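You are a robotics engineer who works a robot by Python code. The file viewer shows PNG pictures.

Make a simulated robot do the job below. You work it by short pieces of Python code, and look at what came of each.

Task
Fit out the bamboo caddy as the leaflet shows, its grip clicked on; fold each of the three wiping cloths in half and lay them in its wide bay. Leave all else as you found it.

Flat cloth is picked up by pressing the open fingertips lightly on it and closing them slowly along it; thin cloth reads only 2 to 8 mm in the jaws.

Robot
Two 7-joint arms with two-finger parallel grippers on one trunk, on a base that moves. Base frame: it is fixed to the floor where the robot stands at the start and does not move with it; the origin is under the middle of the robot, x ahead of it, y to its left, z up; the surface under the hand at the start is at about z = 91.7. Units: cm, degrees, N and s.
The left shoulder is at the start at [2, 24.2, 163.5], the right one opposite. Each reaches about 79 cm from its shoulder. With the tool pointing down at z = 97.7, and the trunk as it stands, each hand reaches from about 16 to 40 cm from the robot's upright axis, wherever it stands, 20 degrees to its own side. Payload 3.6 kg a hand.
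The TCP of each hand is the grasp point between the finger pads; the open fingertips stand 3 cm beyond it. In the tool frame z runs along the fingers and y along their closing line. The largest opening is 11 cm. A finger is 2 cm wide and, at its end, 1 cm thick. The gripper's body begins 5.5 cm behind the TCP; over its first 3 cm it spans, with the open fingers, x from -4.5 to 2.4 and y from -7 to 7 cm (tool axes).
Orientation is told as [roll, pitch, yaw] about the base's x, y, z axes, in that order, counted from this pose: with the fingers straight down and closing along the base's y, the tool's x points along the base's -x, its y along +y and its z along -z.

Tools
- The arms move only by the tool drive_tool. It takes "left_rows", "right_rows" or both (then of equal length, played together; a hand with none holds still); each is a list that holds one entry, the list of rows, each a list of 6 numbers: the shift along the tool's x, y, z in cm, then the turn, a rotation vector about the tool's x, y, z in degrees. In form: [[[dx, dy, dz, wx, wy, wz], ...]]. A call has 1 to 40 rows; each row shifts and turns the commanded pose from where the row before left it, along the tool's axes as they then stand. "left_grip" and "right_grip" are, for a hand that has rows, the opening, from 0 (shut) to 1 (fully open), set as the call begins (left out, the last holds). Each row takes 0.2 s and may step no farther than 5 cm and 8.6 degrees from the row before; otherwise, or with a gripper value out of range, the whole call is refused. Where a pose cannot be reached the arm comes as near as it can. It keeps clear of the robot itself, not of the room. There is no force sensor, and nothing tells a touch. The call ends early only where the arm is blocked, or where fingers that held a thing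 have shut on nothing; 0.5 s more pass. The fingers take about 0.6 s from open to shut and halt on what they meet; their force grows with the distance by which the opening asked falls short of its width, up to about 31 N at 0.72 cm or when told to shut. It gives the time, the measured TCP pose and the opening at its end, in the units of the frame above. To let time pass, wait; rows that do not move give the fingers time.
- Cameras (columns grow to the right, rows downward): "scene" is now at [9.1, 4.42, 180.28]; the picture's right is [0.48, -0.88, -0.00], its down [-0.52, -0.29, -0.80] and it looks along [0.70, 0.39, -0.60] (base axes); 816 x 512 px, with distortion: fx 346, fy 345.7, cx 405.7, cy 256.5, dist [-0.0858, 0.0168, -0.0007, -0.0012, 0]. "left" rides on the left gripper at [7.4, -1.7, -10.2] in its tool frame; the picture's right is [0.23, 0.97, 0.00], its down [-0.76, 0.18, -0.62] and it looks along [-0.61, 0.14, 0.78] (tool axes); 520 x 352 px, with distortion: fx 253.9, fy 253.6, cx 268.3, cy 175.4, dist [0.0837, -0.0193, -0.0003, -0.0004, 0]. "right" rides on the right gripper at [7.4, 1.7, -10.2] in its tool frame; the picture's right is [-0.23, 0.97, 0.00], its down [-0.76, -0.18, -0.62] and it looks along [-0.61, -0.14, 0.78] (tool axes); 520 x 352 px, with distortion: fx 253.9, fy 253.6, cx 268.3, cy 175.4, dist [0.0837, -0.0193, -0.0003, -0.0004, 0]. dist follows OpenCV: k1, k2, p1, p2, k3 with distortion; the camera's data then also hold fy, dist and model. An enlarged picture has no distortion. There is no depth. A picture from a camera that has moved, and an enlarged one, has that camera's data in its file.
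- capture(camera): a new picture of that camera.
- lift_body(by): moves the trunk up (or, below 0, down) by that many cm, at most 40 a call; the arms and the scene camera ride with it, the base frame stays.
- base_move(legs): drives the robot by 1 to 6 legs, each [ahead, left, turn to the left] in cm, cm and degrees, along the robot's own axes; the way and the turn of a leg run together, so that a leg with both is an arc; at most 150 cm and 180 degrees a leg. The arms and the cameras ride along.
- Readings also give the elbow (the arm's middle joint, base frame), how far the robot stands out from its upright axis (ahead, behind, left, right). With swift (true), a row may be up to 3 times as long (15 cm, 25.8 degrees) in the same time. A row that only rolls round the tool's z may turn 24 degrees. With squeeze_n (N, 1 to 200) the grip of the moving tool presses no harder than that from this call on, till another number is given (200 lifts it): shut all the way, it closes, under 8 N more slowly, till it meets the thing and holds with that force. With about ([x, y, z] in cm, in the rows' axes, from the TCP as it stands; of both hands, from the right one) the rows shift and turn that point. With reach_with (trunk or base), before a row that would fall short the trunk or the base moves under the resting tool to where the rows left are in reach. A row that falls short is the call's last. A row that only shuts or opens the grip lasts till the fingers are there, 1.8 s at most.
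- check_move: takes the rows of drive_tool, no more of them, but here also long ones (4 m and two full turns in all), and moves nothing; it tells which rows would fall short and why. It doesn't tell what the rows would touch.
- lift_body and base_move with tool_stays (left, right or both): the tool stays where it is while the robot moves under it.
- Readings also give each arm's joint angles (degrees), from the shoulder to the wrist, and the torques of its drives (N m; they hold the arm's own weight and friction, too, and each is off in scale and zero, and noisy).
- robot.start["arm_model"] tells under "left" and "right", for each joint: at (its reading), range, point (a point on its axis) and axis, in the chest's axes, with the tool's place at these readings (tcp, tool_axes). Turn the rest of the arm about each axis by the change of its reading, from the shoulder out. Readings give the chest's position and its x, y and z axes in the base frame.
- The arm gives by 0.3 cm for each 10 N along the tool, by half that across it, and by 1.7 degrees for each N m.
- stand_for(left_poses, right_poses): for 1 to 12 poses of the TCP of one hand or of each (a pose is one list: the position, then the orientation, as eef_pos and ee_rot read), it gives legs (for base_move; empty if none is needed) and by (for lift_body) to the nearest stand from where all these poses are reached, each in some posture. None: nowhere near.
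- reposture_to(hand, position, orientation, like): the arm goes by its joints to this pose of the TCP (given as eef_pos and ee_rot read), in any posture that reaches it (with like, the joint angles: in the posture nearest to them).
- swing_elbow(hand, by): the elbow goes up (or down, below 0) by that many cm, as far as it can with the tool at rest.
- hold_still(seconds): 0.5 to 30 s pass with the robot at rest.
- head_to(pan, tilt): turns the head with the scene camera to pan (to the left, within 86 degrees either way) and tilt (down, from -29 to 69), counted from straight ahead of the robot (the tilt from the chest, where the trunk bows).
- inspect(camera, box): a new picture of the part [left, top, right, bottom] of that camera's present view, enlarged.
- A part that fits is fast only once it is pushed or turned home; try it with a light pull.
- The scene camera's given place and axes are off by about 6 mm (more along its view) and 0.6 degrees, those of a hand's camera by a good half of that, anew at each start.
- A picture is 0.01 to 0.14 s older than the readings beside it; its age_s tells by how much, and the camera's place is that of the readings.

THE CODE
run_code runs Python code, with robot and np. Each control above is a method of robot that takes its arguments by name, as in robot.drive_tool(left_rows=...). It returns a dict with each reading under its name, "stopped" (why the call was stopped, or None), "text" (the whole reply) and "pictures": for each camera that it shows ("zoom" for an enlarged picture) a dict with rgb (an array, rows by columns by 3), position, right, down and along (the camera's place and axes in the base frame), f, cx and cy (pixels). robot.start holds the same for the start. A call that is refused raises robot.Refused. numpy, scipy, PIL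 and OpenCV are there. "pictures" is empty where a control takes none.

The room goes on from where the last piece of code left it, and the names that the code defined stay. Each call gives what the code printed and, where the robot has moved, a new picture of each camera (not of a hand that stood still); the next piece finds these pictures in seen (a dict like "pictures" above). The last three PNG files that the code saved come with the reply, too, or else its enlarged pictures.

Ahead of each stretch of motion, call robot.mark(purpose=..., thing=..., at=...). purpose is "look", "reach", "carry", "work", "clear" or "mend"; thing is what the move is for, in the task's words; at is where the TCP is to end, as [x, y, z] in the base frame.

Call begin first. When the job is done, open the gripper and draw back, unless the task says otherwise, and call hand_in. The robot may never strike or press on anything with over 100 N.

Request:
begin()

```text
The code runs in /workdir/runs/start0.
time: 0.0
left_eef_pos: [38.47, 14.06, 117.13]
left_ee_rot: [0.1, 0.6, 0.0]
left_width: 11.0
left_joint angles: [10.8, -5.0, -13.1, 89.3, 42.6, -126.8, 58.3]
left_joint torques: [9.69, -2.6, 1.02, 6.83, -0.15, -0.13, 0.05]
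left_elbow: [10.59, 20.79, 133.6]
right_eef_pos: [41.4, -17.15, 117.68]
right_ee_rot: [0.4, -0.4, 0.2]
right_width: 11.0
right_joint angles: [14.6, -6.0, -5.7, 85.6, 39.7, -124.8, 49.9]
right_joint torques: [9.89, -1.94, -0.72, 5.73, -0.05, -0.12, -0.13]
right_elbow: [12.58, -20.61, 134.21]
trunk travel left (down, up): [-74.8, 1.5]
robot x, y, heading: [-0.05, 0.19, -0.1]
stands out: [47.0, 27.0, 30.0, 30.0]
chest position: [0.03, -0.0, 163.49]
chest axes: [[1.0, 0.0, 0.0], [0.0, 1.0, 0.0], [0.0, 0.0, 1.0]]
head pan, tilt: [28.7, 36.6]
at 0 s; pictures: scene, right, left
```

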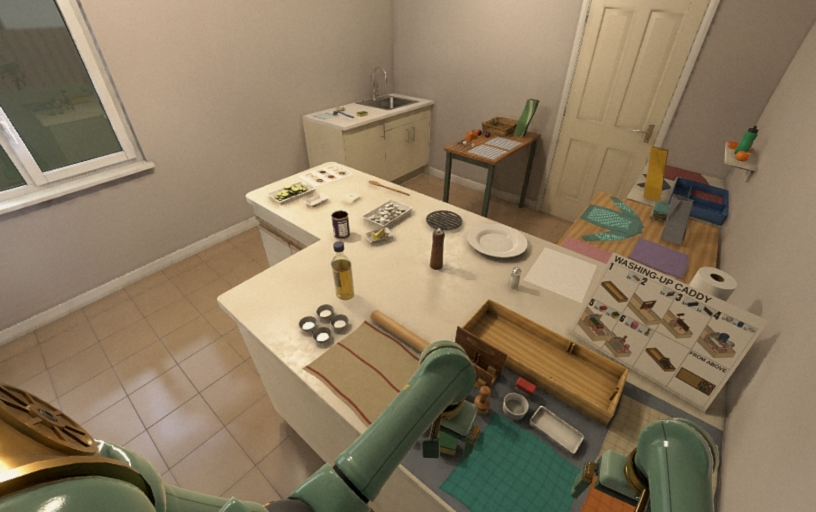

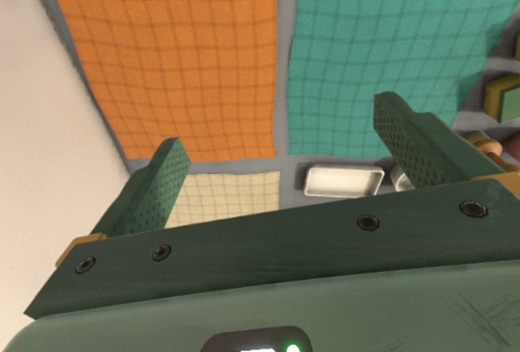

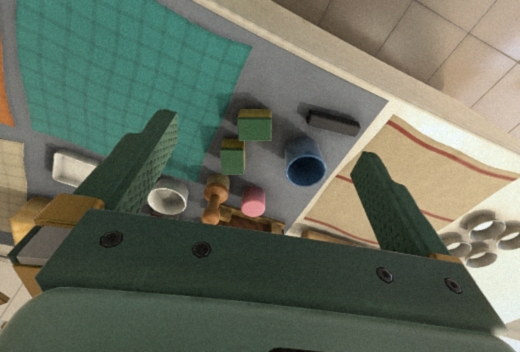

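```python
print(robot.start.keys())
r=robot.inspect(camera="scene", box=[570,245,780,420])
print(r['text'])
from PIL import Image
Image.fromarray(r['pictures']['zoom']['rgb']).save('z1.png')
print(r['pictures']['zoom']['rgb'].shape)
print({k:v for k,v in r['pictures']['zoom'].items() if k!='rgb'})
print(robot.start['arm_model'])
```

```text
dict_keys(['stopped', 'text', 'time', 'left_eef_pos', 'left_ee_rot', 'left_width', 'left_joint angles', 'left_joint torques', 'left_elbow', 'right_eef_pos', 'right_ee_rot', 'right_width', 'right_joint angles', 'right_joint torques', 'right_elbow', 'trunk travel left (down, up)', 'robot x, y, heading', 'stands out', 'chest position', 'chest axes', 'head pan, tilt', 'pictures', 'arm_model'])
2.62 times; it has an f, cx and cy of its own
(510, 816, 3)
{'position': array([  9.1 ,   4.42, 180.28]), 'right': array([ 4.809e-01, -8.768e-01, -2.000e-04]), 'down': array([-0.5232, -0.2868, -0.8025]), 'along': array([ 0.7036,  0.386 , -0.5966]), 'f': 905.3, 'cx': -357.9, 'cy': 32.0, 'age_s': 0.027}
{'left': {'at': [10.79, -5.04, -13.06, 89.25, 42.57, -126.83, 58.32], 'range': [[-66.0, 170.0], [-23.0, 147.0], [-147.0, 147.0], [2.0, 144.0], [-164.0, 164.0], [-164.0, 164.0], [-172.0, 172.0]], 'point': [[1.95, 17.37, 0.03], [1.95, 24.17, 0.03], [3.7, 23.35, -9.13], [10.56, 20.77, -29.91], [19.87, 18.44, -31.03], [38.58, 14.01, -27.32], [38.53, 14.02, -32.82]], 'axis': [[0.0, -1.0, 0.0], [0.9823, 0.0, 0.1875], [-0.1868, 0.0879, 0.9785], [-0.238, -0.9704, 0.0417], [-0.9555, 0.2262, -0.1894], [-0.7318, -0.4559, 0.5066], [0.0099, -0.0019, 1.0]], 'slides': [False, False, False, False, False, False, False], 'tcp': [38.39, 14.05, -46.32], 'tool_axes': [[-1.0, -0.0002, 0.0099], [-0.0002, 1.0, 0.0019], [-0.0099, 0.0019, -1.0]]}, 'right': {'at': [14.57, -6.0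, -5.7, 85.56, 39.7, -124.84, 49.89], 'range': [[-66.0, 170.0], [-23.0, 147.0], [-147.0, 147.0], [2.0, 144.0], [-164.0, 164.0], [-164.0, 164.0], [-172.0, 172.0]], 'point': [[1.95, -17.37, 0.03], [1.95, -24.17, 0.03], [4.29, -23.19, -8.98], [12.56, -20.62, -29.24], [22.08, -19.36, -30.39], [41.21, -17.27, -26.76], [41.24, -17.23, -32.26]], 'axis': [[0.0, -1.0, 0.0], [-0.9678, 0.0, -0.2518], [0.2504, 0.1045, -0.9625], [0.1223, -0.9896, -0.0756], [0.9769, 0.1066, 0.1853], [0.6671, -0.5526, -0.4996], [0.0065, 0.0069, -1.0]], 'slides': [False, False, False, False, False, False, False], 'tcp': [41.33, -17.14, -45.76], 'tool_axes': [[-1.0, -0.0027, -0.0065], [-0.0028, 1.0, 0.0069], [0.0065, 0.0069, -1.0]]}}
at 0 s; pictures: z1.png
```

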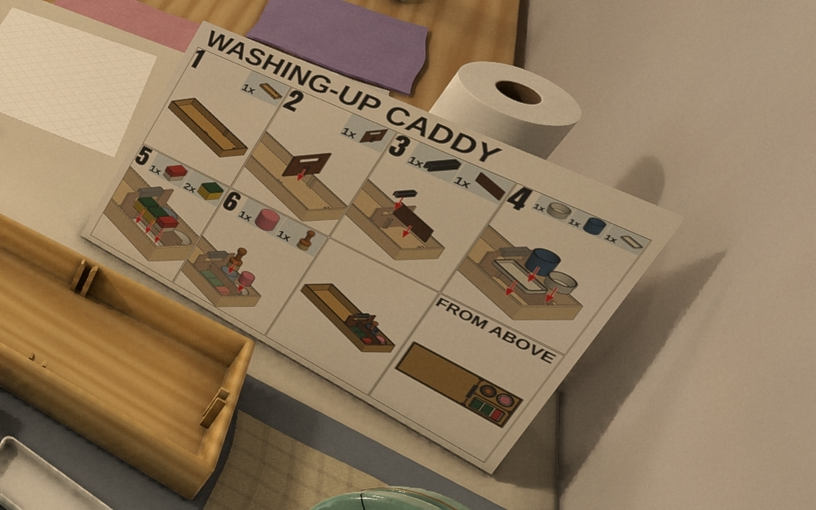

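```python
def zoom(cam, box, name):
    r=robot.inspect(camera=cam, box=box)
    p=r['pictures']['zoom']
    Image.fromarray(p['rgb']).save(name)
    return p
za=zoom('scene',[595,255,685,311],'z1.png')
zb=zoom('scene',[660,285,760,348],'z2.png')
zc=zoom('scene',[572,295,662,356],'z3.png')
```

```text
at 0 s; pictures: z1.png, z2.png, z3.png
```

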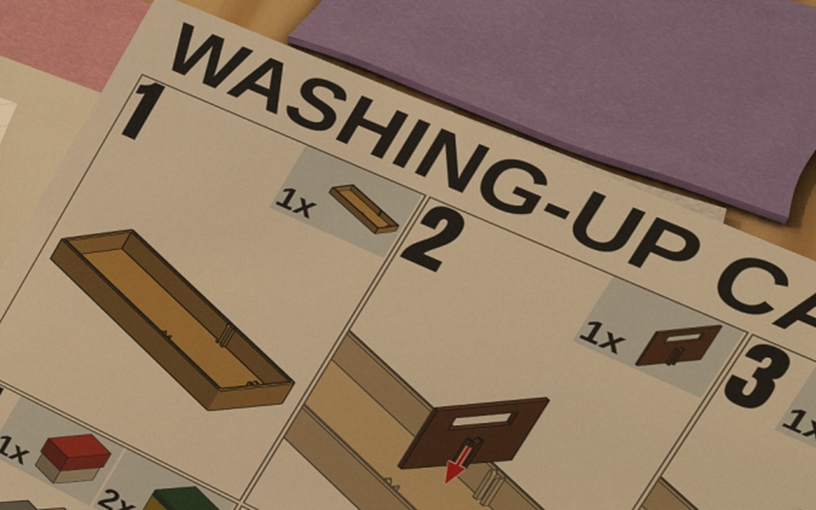

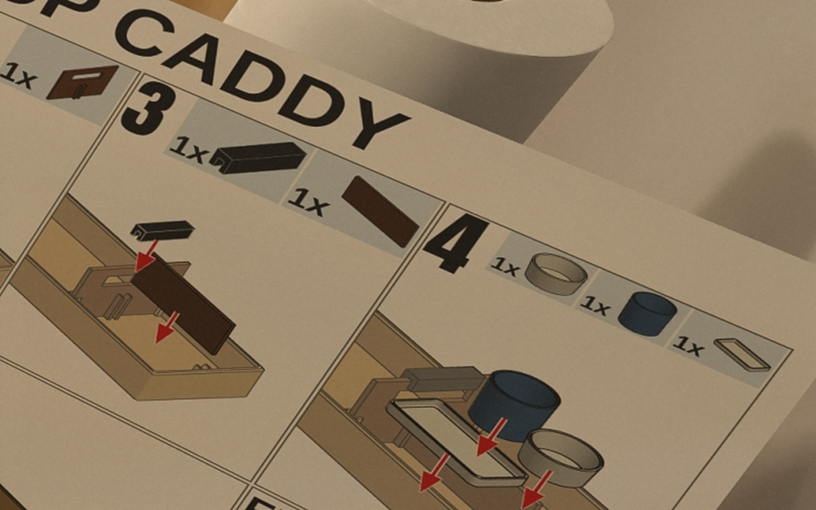

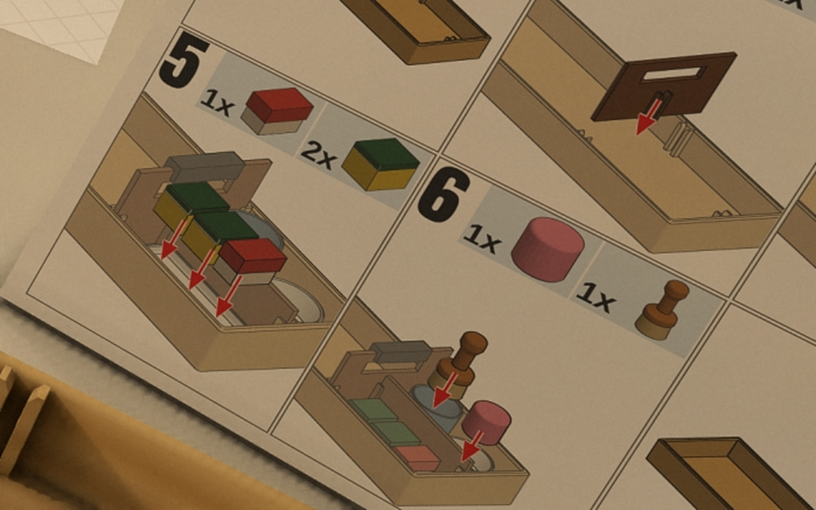

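```python
za=zoom('scene',[638,340,728,400],'z1.png')
zb=zoom('scene',[440,290,650,440],'z2.png')
zc=zoom('scene',[400,350,660,512],'z3.png')
```

```text
at 0 s; pictures: z1.png, z2.png, z3.png
```

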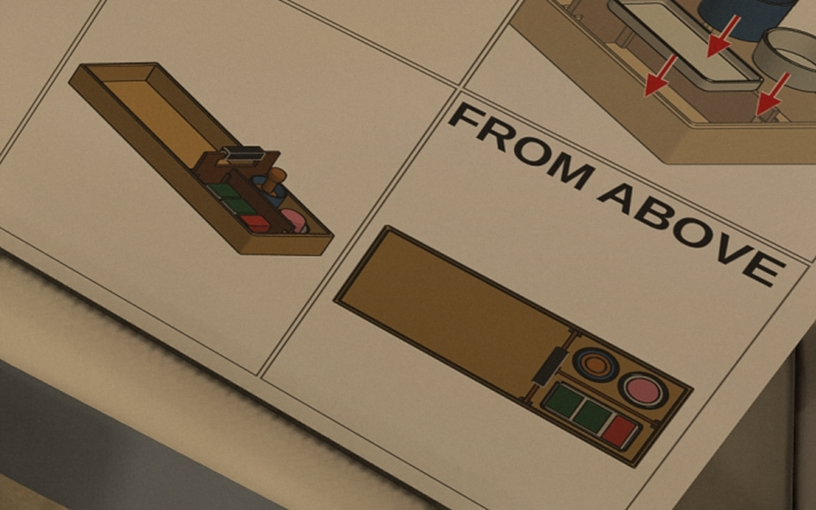

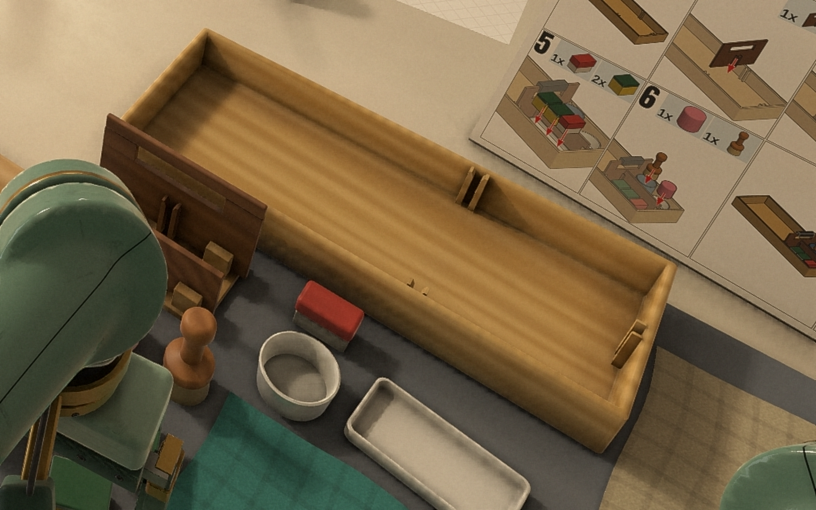

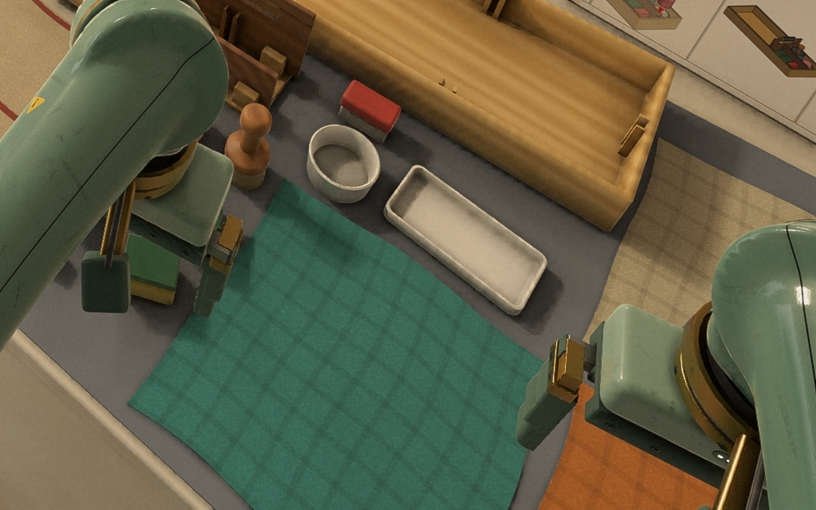

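```python
import cv2
from scipy.spatial.transform import Rotation as Rot
S0=robot.start['pictures']
print({k:{kk:vv for kk,vv in v.items() if kk!='rgb'} for k,v in S0.items()})
robot.mark(purpose="look", thing="caddy, its parts and the cloths", at=[38.5,14,117])
r=robot.head_to(pan=0,tilt=58)
print(r['text'])
```

```text
{'scene': {'position': array([  9.1 ,   4.42, 180.28]), 'right': array([ 4.809e-01, -8.768e-01, -2.000e-04]), 'down': array([-0.5232, -0.2868, -0.8025]), 'along': array([ 0.7036,  0.386 , -0.5966]), 'f': 346.0, 'cx': 405.7, 'cy': 256.5, 'fy': 345.7, 'dist': array([-0.0858,  0.0168, -0.0007, -0.0012,  0.    ]), 'model': 'radial', 'age_s': 0.027}, 'right': {'position': array([ 33.94, -15.56, 127.86]), 'right': array([0.2242, 0.9745, 0.0085]), 'down': array([ 0.7583, -0.18  ,  0.6266]), 'along': array([ 0.6122, -0.1341, -0.7793]), 'f': 253.9, 'cx': 268.3, 'cy': 175.4, 'fy': 253.6, 'dist': array([ 0.0837, -0.0193, -0.0003, -0.0004,  0.    ]), 'model': 'radial', 'age_s': 0.053}, 'left': {'position': array([ 31.13,  12.35, 127.28]), 'right': array([-0.2276,  0.9737,  0.0047]), 'down': array([0.7677, 0.1765, 0.6159]), 'along': array([ 0.599 ,  0.1438, -0.7877]), 'f': 253.9, 'cx': 268.3, 'cy': 175.4, 'fy': 253.6, 'dist': array([ 0.0837, -0.0193, -0.0003, -0.0004,  0.    ]), 'model': 'radial', 'age_s': 0.048}}
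time: 1.3
left_eef_pos: [38.47, 14.06, 117.13]
left_ee_rot: [0.1, 0.6, 0.0]
left_width: 11.0
left_joint angles: [10.8, -5.0, -13.1, 89.3, 42.6, -126.8, 58.3]
left_joint torques: [10.1, -2.53, 0.69, 6.66, -0.16, -0.1, 0.05]
left_elbow: [10.59, 20.79, 133.6]
right_eef_pos: [41.4, -17.15, 117.68]
right_ee_rot: [0.4, -0.4, 0.2]
right_width: 11.0
right_joint angles: [14.6, -6.0, -5.7, 85.6, 39.7, -124.8, 49.9]
right_joint torques: [10.07, -1.93, -0.64, 5.75, -0.04, -0.09, -0.13]
right_elbow: [12.58, -20.61, 134.21]
trunk travel left (down, up): [-74.8, 1.5]
robot x, y, heading: [-0.05, 0.19, -0.1]
stands out: [47.0, 27.0, 30.0, 30.0]
chest position: [0.03, -0.0, 163.49]
chest axes: [[1.0, 0.0, 0.0], [0.0, 1.0, 0.0], [0.0, 0.0, 1.0]]
head pan, tilt: [0.1, 57.9]
at 1 s; pictures: scene
```

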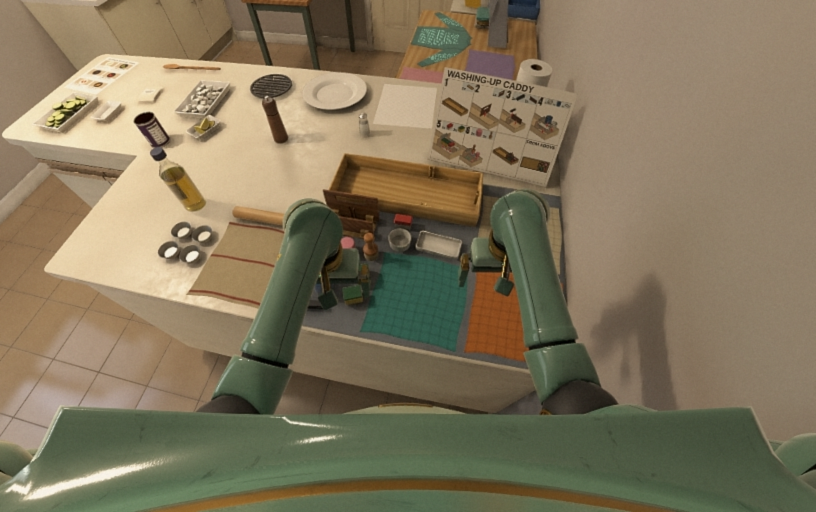

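```python
def camK(p):
    K=np.array([[p['f'],0,p['cx']],[0,p.get('fy',p['f']),p['cy']],[0,0,1.]])
    d=np.array(p.get('dist',np.zeros(5)),float)
    R=np.array([p['right'],p['down'],p['along']],float)
    return K,d,R,np.array(p['position'],float)
def proj(p,P):
    K,d,R,c=camK(p); P=np.atleast_2d(np.array(P,float))
    Q=(P-c)@R.T
    x=Q[:,0]/Q[:,2]; y=Q[:,1]/Q[:,2]; r2=x*x+y*y
    k=1+d[0]*r2+d[1]*r2*r2+d[4]*r2**3
    xd=x*k+2*d[2]*x*y+d[3]*(r2+2*x*x); yd=y*k+d[2]*(r2+2*y*y)+2*d[3]*x*y
    uv=np.stack([K[0,0]*xd+K[0,2],K[1,1]*yd+K[1,2]],1)
    uv[(Q[:,2]<=0)|(r2>3)]=-1e4
    return uv
def ray(p,uv):
    K,d,R,c=camK(p)
    n=cv2.undistortPointsIter(np.array(uv,float).reshape(-1,1,2),K,d,None,None,(3,50,1e-9)).reshape(-1,2)
    v=np.c_[n,np.ones(len(n))]@R
    return c,v/np.linalg.norm(v,axis=1,keepdims=True)
def unp(p,uv,z):
    c,v=ray(p,uv)
    P=c+v*((z-c[2])/v[:,2])[:,None]
    return P[0] if np.ndim(uv)==1 else P
def tri(obs):
    A=np.zeros((3,3));b=np.zeros(3);L=[]
    for p,uv in obs:
        c,v=ray(p,uv);v=v[0];M=np.eye(3)-np.outer(v,v);A+=M;b+=M@c;L.append((c,M))
    X=np.linalg.solve(A,b)
    return X,[round(float(np.linalg.norm(M@(X-c))),2) for c,M in L]
def ortho(p,z,x0,x1,y0,y1,s=10,name=None,grid=5):
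    xs=np.arange(x1,x0,-1/s); ys=np.arange(y1,y0,-1/s)
    X,Y=np.meshgrid(xs,ys,indexing='ij')
    uv=proj(p,np.c_[X.ravel(),Y.ravel(),np.full(X.size,z)]).astype(np.float32)
    im=cv2.remap(p['rgb'],uv[:,0].reshape(X.shape),uv[:,1].reshape(X.shape),cv2.INTER_CUBIC)
    im=np.ascontiguousarray(im)
    if grid:
        ov=im.copy()
        for x in np.arange(np.ceil(x0/grid)*grid,x1,grid):
            r_=int(round((x1-x)*s)); cv2.line(ov,(0,r_),(im.shape[1],r_),(255,255,255),1)
        for y in np.arange(np.ceil(y0/grid)*grid,y1,grid):
            c_=int(round((y1-y)*s)); cv2.line(ov,(c_,0),(c_,im.shape[0]),(255,255,255),1)
        im=cv2.addWeighted(im,.75,ov,.25,0)
        for x in np.arange(np.ceil(x0/grid)*grid,x1,grid):
            cv2.putText(im,'%g'%x,(2,int(round((x1-x)*s))-2),0,.4,(255,255,0),1)
        for y in np.arange(np.ceil(y0/grid)*grid,y1,grid):
            cv2.putText(im,'%g'%y,(int(round((y1-y)*s))+2,12),0,.4,(255,255,0),1)
    if name: Image.fromarray(im).save(name)
    return im
sc1=seen['scene']
zA=zoom('scene',[290,140,580,380],'z1.png')
ortho(zA,91.7,20,90,-50,45,10,'z2.png')
ortho(S0['scene'],91.7,20,90,-50,45,10,'z3.png');
```

```text
at 1 s; pictures: z1.png, z2.png, z3.png
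```

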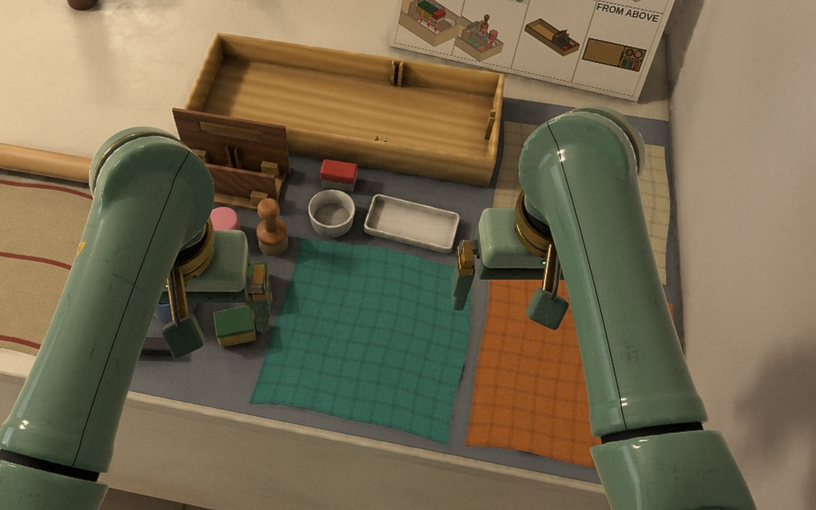

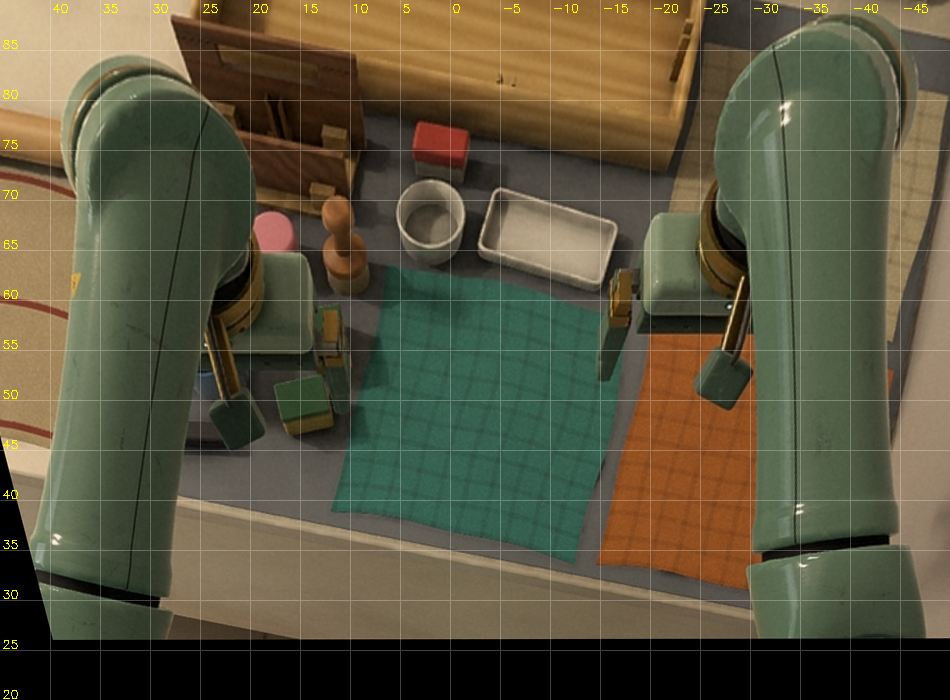

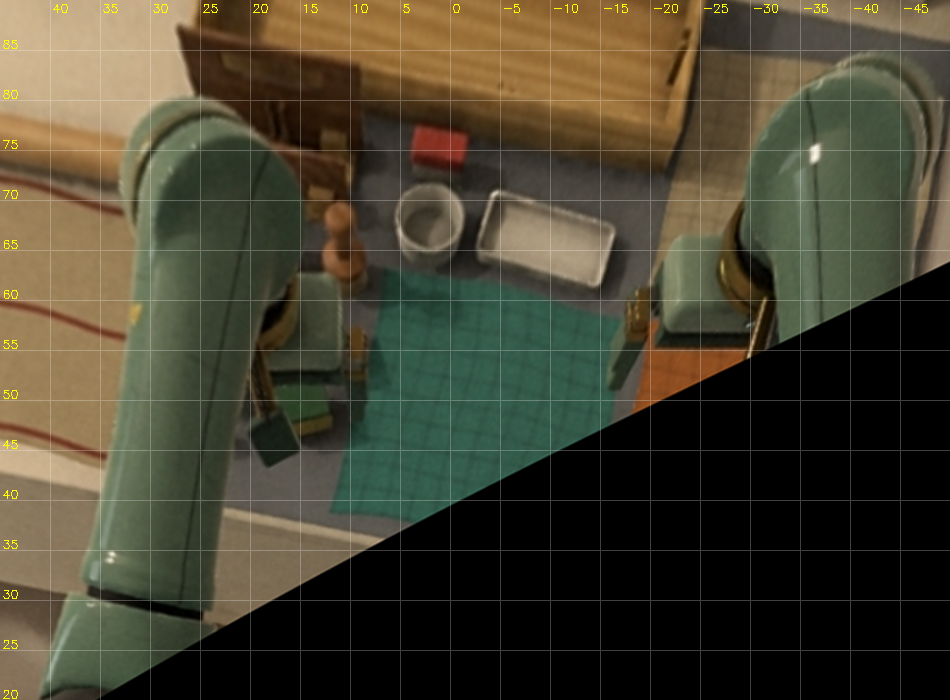

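```python
ortho(S0['left'],91.7,20,75,-25,45,13,'z1.png')
ortho(S0['right'],91.7,20,75,-50,20,13,'z2.png')
zL=zoom('left',[130,80,390,250],'z3.png')
```

```text
at 1 s; pictures: z1.png, z2.png, z3.png
```

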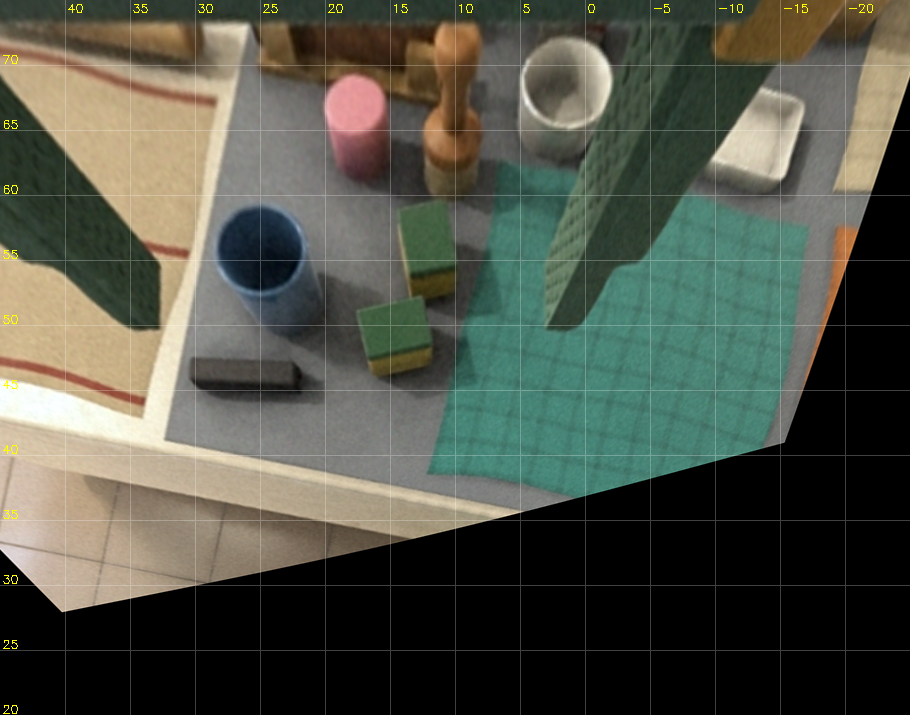

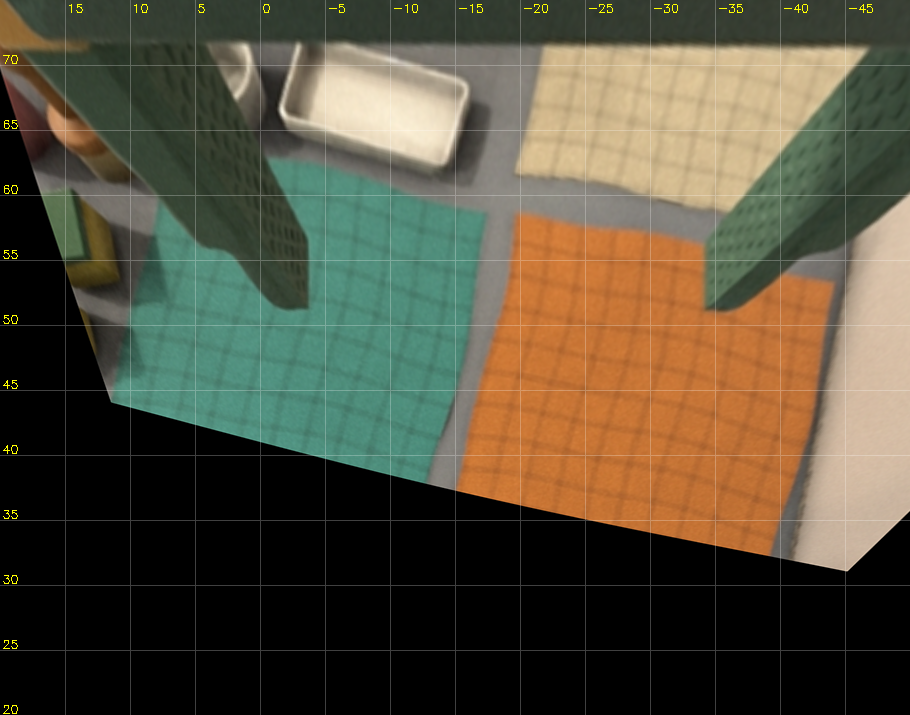

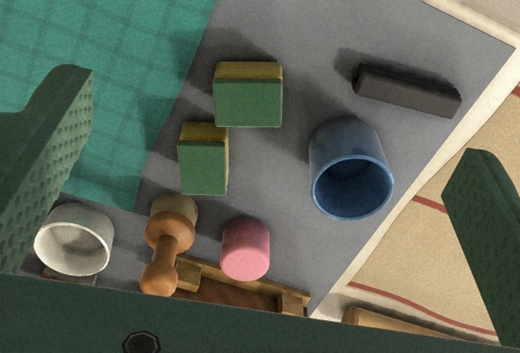

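```python
zB=zoom('scene',[310,175,400,245],'z1.png')
zC=zoom('scene',[400,155,500,230],'z2.png')
zD=zoom('scene',[320,145,420,215],'z3.png')
```

```text
at 1 s; pictures: z1.png, z2.png, z3.png
```

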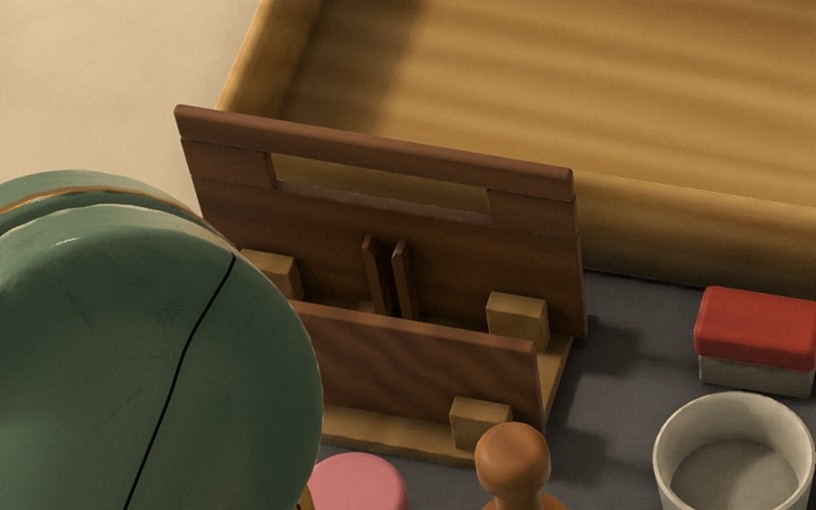

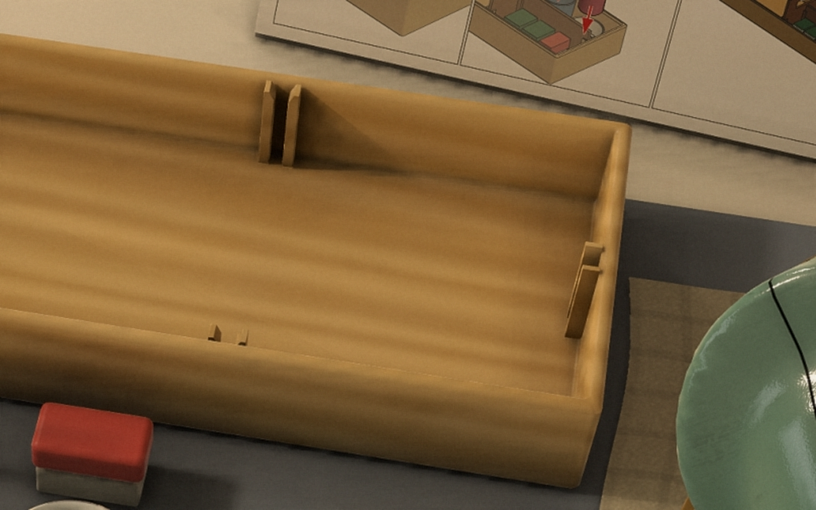

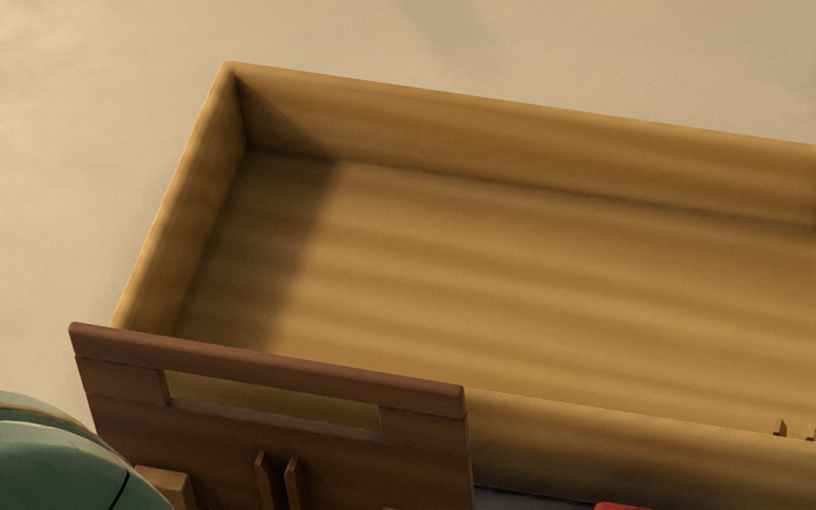

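```python
zE=zoom('scene',[460,75,560,135],'z1.png')
zF=zoom('scene',[480,130,570,186],'z2.png')
zG=zoom('scene',[420,115,510,175],'z3.png')
```

```text
at 1 s; pictures: z1.png, z2.png, z3.png
```

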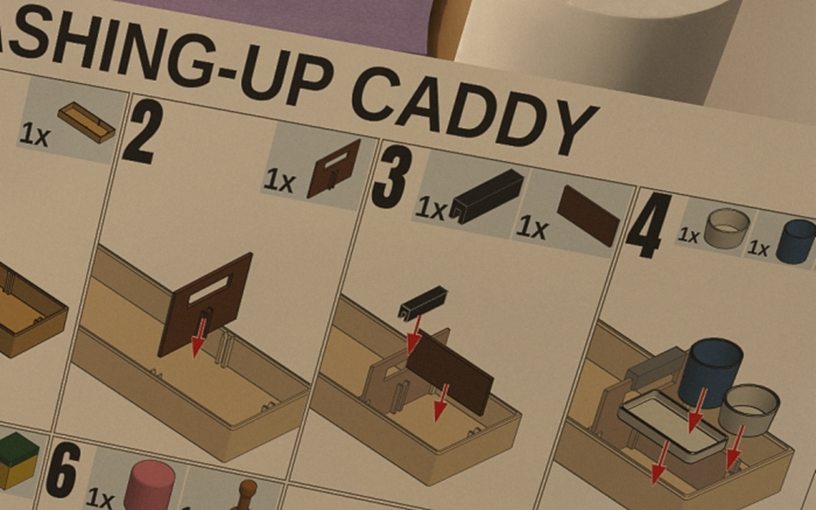

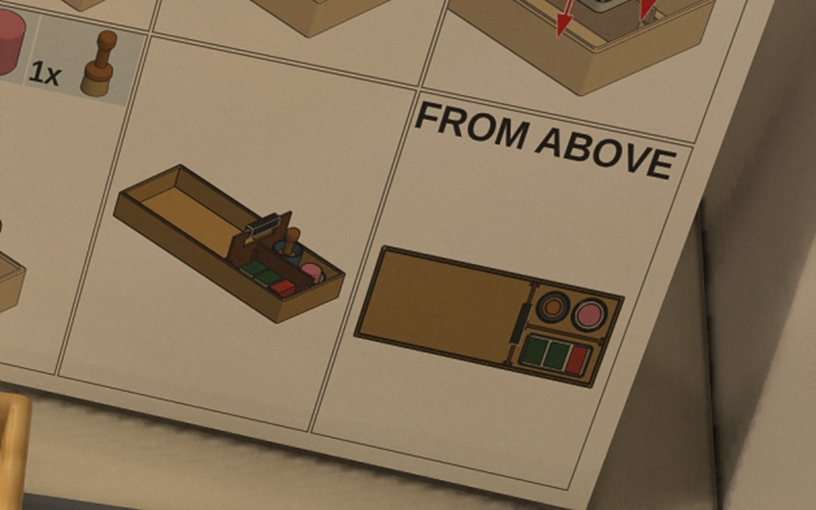

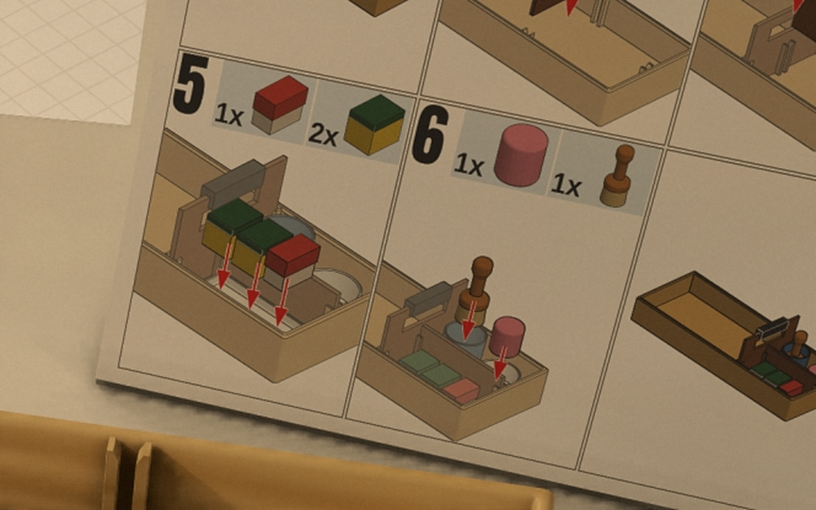

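```python
np.set_printoptions(precision=2,suppress=True)
def height(p,uvb,uvt,zb=91.7):
    B=unp(p,uvb,zb); c,v=ray(p,uvt); v=v[0]
    t=((B[:2]-c[:2])@v[:2])/(v[:2]@v[:2]); T=c+t*v
    return B,T
print(height(zC,(581,487),(601,403)))
for z in (97.2,97.7,98.2):
    print(z,'NR',unp(zC,(601,403),z),'FR',unp(zC,(631,124),z),'FL',unp(zD,(224,62),z))
print('slots far', unp(zC,(269,83),97.2),unp(zC,(297,87),97.2), 'bottom',unp(zC,(264,163),92.4),unp(zC,(288,166),92.4))
print('slots near', unp(zC,(215,326),97.2),unp(zC,(244,332),97.2))
print('slot end',unp(zC,(585,243),97.2),unp(zC,(582,266),97.2), unp(zC,(566,336),92.4))
print('board',height(zB,(587,337),(573,172),92.3))
print('divider',height(zB,(542,436),(535,344),92.3))
src=np.float32([(384,246),(624,297),(593,388),(354,335)])
L,W=45.,16.
H=cv2.getPerspectiveTransform(src,np.float32([(10,10),(10+L*22,10),(10+L*22,10+W*22),(10,10+W*22)]))
Image.fromarray(cv2.warpPerspective(zF['rgb'],H,(1020,380),flags=cv2.INTER_CUBIC)).save('z1.png')
for hand,pos in (('left',[78,-6,106]),('right',[78,-6,106]),('left',[72,18,103]),('right',[80,-14,97])):
    print(hand,pos,robot.stand_for(**{hand+'_poses':[pos+[0,0,0]]})['text'])
```

```text
(array([ 72.8 , -21.75,  91.7 ]), array([ 72.85, -21.59,  97.75]))
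97.2 NR [ 73.3  -21.74  97.2 ] FR [ 90.54 -25.11  97.2 ] FL [99.8  21.01 97.2 ]
97.7 NR [ 72.89 -21.6   97.7 ] FR [ 90.03 -24.95  97.7 ] FL [99.23 20.87 97.7 ]
98.2 NR [ 72.49 -21.46  98.2 ] FR [ 89.51 -24.8   98.2 ] FL [98.66 20.74 98.2 ]
slots far [93.31 -7.72 97.2 ] [93.03 -9.08 97.2 ] bottom [92.7  -7.73 92.4 ] [92.49 -8.94 92.4 ]
slots near [77.74 -4.72 97.2 ] [77.38 -6.03 97.2 ]
slot end [ 82.82 -22.06  97.2 ] [ 81.39 -21.76  97.2 ] [ 81.31 -21.82  92.4 ]
board (array([74.46,  8.28, 92.3 ]), array([ 74.48,   8.15, 102.8 ]))
divider (array([69.23,  9.94, 92.3 ]), array([69.26,  9.73, 98.51]))
left [78, -6, 106] legs: [[7.5, 0.0, 0.0], [0.0, 0.0, -60.0]]
by: -40.0
right [78, -6, 106] legs: [[7.5, 0.0, 0.0], [0.0, 0.0, 60.0]]
by: -30.0
left [72, 18, 103] legs: [[7.5, 0.0, 0.0], [0.0, 0.0, -30.0]]
by: -40.0
right [80, -14, 97] legs: [[7.5, 0.0, 0.0], [0.0, 0.0, 60.0]]
by: -50.0
at 1 s; pictures: scene, z1.png
```

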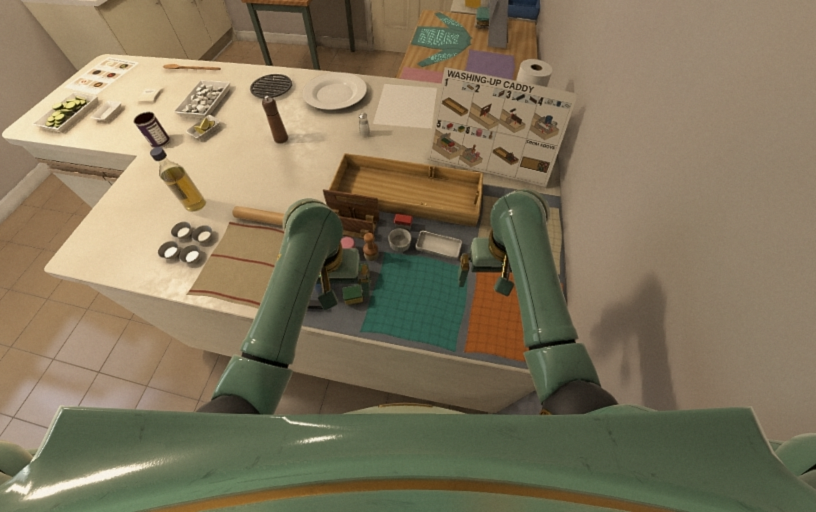

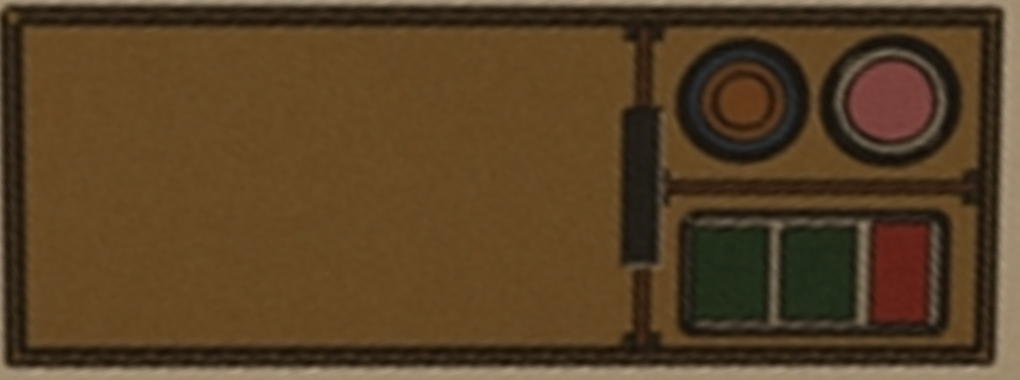

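```python
for pitch in (0,-15,-30,-45):
    for x in (50,55,60,65,70,75,80,85):
        r=robot.stand_for(left_poses=[[x,20,100,0,pitch,0]])
        print(pitch,x,r.get('legs'),r.get('by'))
```

```text
0 50 [[7.5, 0.0, 0.0]] -20.0
0 55 [[7.5, 0.0, 0.0]] -30.0
0 60 [[7.5, 0.0, 0.0]] -40.0
0 65 [[7.5, 0.0, 0.0], [0.0, 0.0, -15.0]] -40.0
0 70 [[7.5, 0.0, 0.0], [0.0, 0.0, -15.0]] -50.0
0 75 [[7.5, 0.0, 0.0], [0.0, 0.0, -30.0]] -50.0
0 80 [[7.5, 7.5, 0.0], [0.0, 0.0, -60.0]] -50.0
0 85 [[15.0, 30.0, 0.0], [0.0, 0.0, -60.0]] -50.0
-15 50 [] -30.0
-15 55 [[7.5, 0.0, 0.0]] -20.0
-15 60 [[7.5, 0.0, 0.0]] -30.0
-15 65 [[7.5, 0.0, 0.0]] -40.0
-15 70 [[7.5, 0.0, 0.0], [0.0, 0.0, -15.0]] -40.0
-15 75 [[7.5, 0.0, 0.0], [0.0, 0.0, -15.0]] -50.0
-15 80 [[7.5, 0.0, 0.0], [0.0, 0.0, -30.0]] -50.0
-15 85 [[7.5, 7.5, 0.0], [0.0, 0.0, -60.0]] -50.0
-30 50 [] -20.0
-30 55 [] -30.0
-30 60 [] -40.0
-30 65 [[7.5, 0.0, 0.0]] -30.0
-30 70 [[7.5, 0.0, 0.0]] -40.0
-30 75 [[7.5, 0.0, 0.0], [0.0, 0.0, -15.0]] -40.0
-30 80 [[7.5, 0.0, 0.0], [0.0, 0.0, -15.0]] -50.0
-30 85 [[7.5, 0.0, 0.0], [0.0, 0.0, -30.0]] -50.0
-45 50 [] -20.0
-45 55 [] -30.0
-45 60 [] -30.0
-45 65 [] -40.0
-45 70 [] -50.0
-45 75 [[7.5, 0.0, 0.0]] -50.0
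-45 80 [[7.5, 0.0, 0.0], [0.0, 0.0, -15.0]] -40.0
-45 85 [[7.5, 0.0, 0.0], [0.0, 0.0, -30.0]] -40.0
at 1 s; pictures: scene
```

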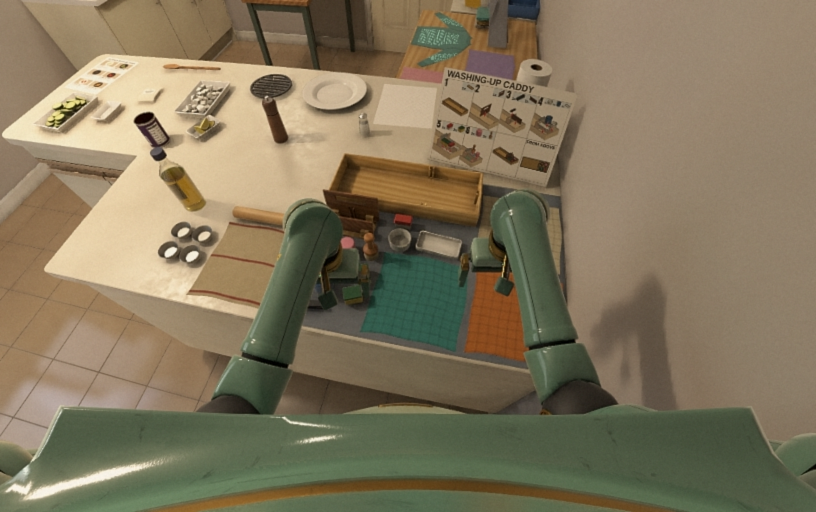

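```python
R0=np.diag([-1.,1,-1])
def Rof(rpy): return Rot.from_euler('xyz',rpy,degrees=True).as_matrix()@R0
def rpyof(R): return Rot.from_matrix(R@R0.T).as_euler('xyz',degrees=True)
AM=robot.start['arm_model']
def fk(hand,q):
    m=AM[hand]; R=np.eye(3); t=np.zeros(3); pts=[];axs=[]
    for i in range(7):
        a=np.array(m['axis'][i]);a=a/np.linalg.norm(a);p=np.array(m['point'][i])
        pts.append(R@p+t);axs.append(R@a)
        Ri=Rot.from_rotvec(a*np.radians(q[i]-m['at'][i])).as_matrix()
        t=R@(p-Ri@p)+t; R=R@Ri
    return R@np.array(m['tcp'])+t, R@np.array(m['tool_axes']).T, np.array(pts),np.array(axs)
st=robot.start
print(fk('left',st['left_joint angles'])[:2], Rof(st['left_ee_rot']))
def rowto(p0,Ra,p1,Rb):
    return list(Ra.T@(np.array(p1)-np.array(p0)))+list(np.degrees(Rot.from_matrix(Ra.T@Rb).as_rotvec()))
p0=np.array(st['left_eef_pos']);Ra=Rof(st['left_ee_rot'])
for x in (45,50,55,60,65,70,75,80,90):
    r=robot.check_move(left_rows=[[rowto(p0,Ra,[x,24,100],Rof([0,0,0]))]])
    print(x,r['text'])
```

```text
(array([ 38.41,  14.05, -46.29]), array([[-1.  ,  0.  , -0.01],
       [ 0.  ,  1.  ,  0.  ],
       [ 0.01,  0.  , -1.  ]])) [[-1.    0.   -0.01]
 [ 0.    1.    0.  ]
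 [ 0.01  0.   -1.  ]]
45 left hand would fall short: row 1 (row 1: the arm is stretched; short by 1.9 cm and 0.0 degrees; the last pose is in reach with the trunk moved by -10.0 cm; with reach_with the robot looks for a place from which the rows are in reach)
50 left hand would fall short: row 1 (row 1: the arm is stretched; short by 5.9 cm and 0.0 degrees; the last pose is in reach with the trunk moved by -20.0 cm; with reach_with the robot looks for a place from which the rows are in reach)
55 left hand would fall short: row 1 (row 1: the arm is stretched; short by 9.8 cm and 0.0 degrees; the last pose is in reach with the trunk moved by -25.0 cm; with reach_with the robot looks for a place from which the rows are in reach)
60 left hand would fall short: row 1 (row 1: the arm is stretched; short by 13.9 cm and 0.0 degrees; the last pose is in reach with the trunk moved by -25.0 cm; with reach_with the robot looks for a place from which the rows are in reach)
65 left hand would fall short: row 1 (row 1: the arm is stretched; short by 18.0 cm and 0.0 degrees; the last pose is in reach with the trunk moved by -40.0 cm; with reach_with the robot looks for a place from which the rows are in reach)
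70 left hand would fall short: row 1 (row 1: the arm is stretched; short by 22.2 cm and 0.0 degrees; the last pose is in reach with the trunk moved by -55.0 cm; with reach_with the robot looks for a place from which the rows are in reach)
75 left hand would fall short: row 1 (row 1: the arm is stretched; short by 26.6 cm and 0.0 degrees; no clear posture reaches the last pose from here; it does with the base 20.0 cm ahead and 0.0 to the left and the trunk moved by -30.0; with reach_with the robot looks for a place from which the rows are in reach)
80 left hand would fall short: row 1 (row 1: the arm is stretched; short by 31.0 cm and 0.0 degrees; no clear posture reaches the last pose from here; it does with the base 30.0 cm ahead and 0.0 to the left and the trunk moved by -15.0; with reach_with the robot looks for a place from which the rows are in reach)
90 left hand would fall short: row 1 (row 1: the arm is stretched; short by 40.3 cm and 0.0 degrees; no clear posture reaches the last pose from here; it does with the base 45.0 cm ahead and 0.0 to the left and the trunk moved by -15.0; with reach_with the robot looks for a place from which the rows are in reach)
at 1 s; pictures: scene
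```

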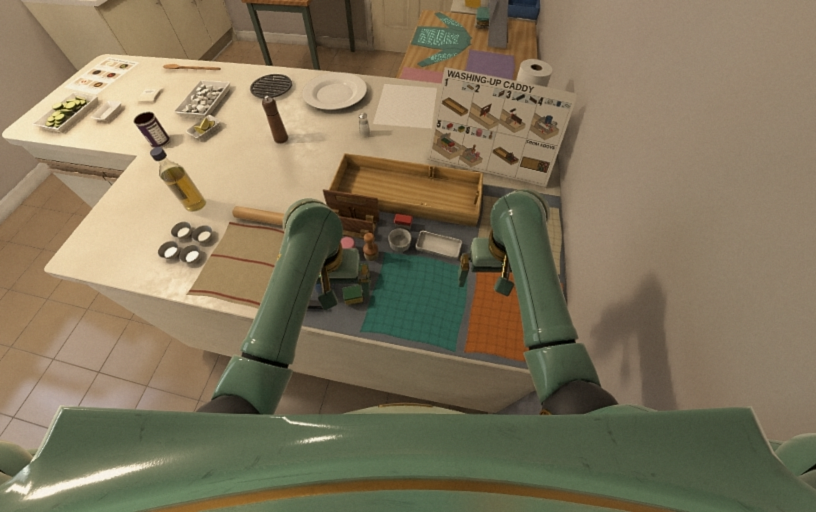

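```python
import re
for z in (100,85):
  for x in (52,54,56,58,60,62,63,64,65,66,67,68,69,70,71,72,73,74,76,78,80):
    r=robot.check_move(left_rows=[[rowto(p0,Ra,[x,24,z],Rof([0,0,0]))]])
    m=re.search(r'in reach with the trunk moved by (-?[\d.]+)',r['text'])
    print((z,x,m.group(1) if m else None),end=' ')
  print()
print(r.keys())
```

```text
(100, 52, '-20.0') (100, 54, '-25.0') (100, 56, '-30.0') (100, 58, '-35.0') (100, 60, '-25.0') (100, 62, '-30.0') (100, 63, '-45.0') (100, 64, '-35.0') (100, 65, '-40.0') (100, 66, '-40.0') (100, 67, '-45.0') (100, 68, '-50.0') (100, 69, '-50.0') (100, 70, '-55.0') (100, 71, '-60.0') (100, 72, '-65.0') (100, 73, None) (100, 74, None) (100, 76, None) (100, 78, None) (100, 80, None) 
(85, 52, '-35.0') (85, 54, '-35.0') (85, 56, '-40.0') (85, 58, '-40.0') (85, 60, '-45.0') (85, 62, '-50.0') (85, 63, '-50.0') (85, 64, '-50.0') (85, 65, '-55.0') (85, 66, '-55.0') (85, 67, '-60.0') (85, 68, '-60.0') (85, 69, '-60.0') (85, 70, '-65.0') (85, 71, '-65.0') (85, 72, '-70.0') (85, 73, '-60.0') (85, 74, '-65.0') (85, 76, '-70.0') (85, 78, None) (85, 80, None) 
dict_keys(['stopped', 'text', 'left hand would fall short', 'pictures'])
at 1 s; pictures: scene
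```

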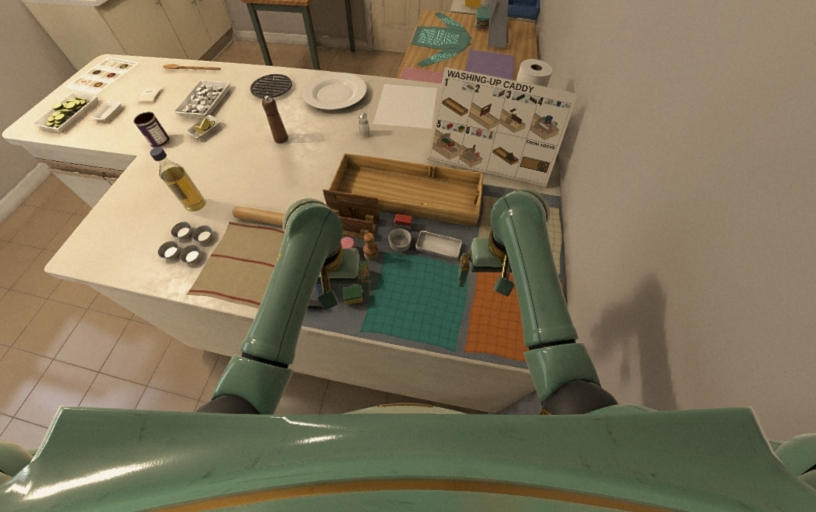

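```python
TH=np.radians(-11.2)
U=np.array([np.cos(TH),np.sin(TH),0]);V=np.array([-np.sin(TH),np.cos(TH),0]);Z=np.array([0,0,1.])
CM=np.c_[U,V,Z]
def toC(P): return np.array(P)@CM
def toB(P): return np.array(P,float)@CM.T
zH=zoom('scene',[180,280,600,440],'z1.png')
zI=zoom('scene',[500,170,620,400],'z2.png')
for pos in ([95,-10,100],[95,0,100],[95,10,100],[95,20,100],[90,-20,100],[90,-10,100],[90,0,100],[90,10,100],[100,20,100],[100,30,100],[88,-30,100]):
  for h in ('left','right'):
    r=robot.stand_for(**{h+'_poses':[pos+[0,0,-11]]})
    print(pos,h,r.get('legs'),r.get('by'), toC(r['legs'][0][:2]+[0]) if r.get('legs') else None)
```

```text
[95, -10, 100] left None None None
[95, -10, 100] right None None None
[95, 0, 100] left None None None
[95, 0, 100] right None None None
[95, 10, 100] left None None None
[95, 10, 100] right None None None
[95, 20, 100] left None None None
[95, 20, 100] right [[15.0, 30.0, 0.0], [0.0, 0.0, 60.0]] -50.0 [ 8.89 32.34  0.  ]
[90, -20, 100] left None None None
[90, -20, 100] right None None None
[90, -10, 100] left None None None
[90, -10, 100] right None None None
[90, 0, 100] left None None None
[90, 0, 100] right None None None
[90, 10, 100] left [[15.0, 30.0, 0.0], [0.0, 0.0, -90.0]] -50.0 [ 8.89 32.34  0.  ]
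[90, 10, 100] right [[15.0, 30.0, 0.0], [0.0, 0.0, 60.0]] -50.0 [ 8.89 32.34  0.  ]
[100, 20, 100] left None None None
[100, 20, 100] right None None None
[100, 30, 100] left None None None
[100, 30, 100] right None None None
[88, -30, 100] left None None None
[88, -30, 100] right None None None
at 1 s; pictures: scene, z1.png, z2.png
```

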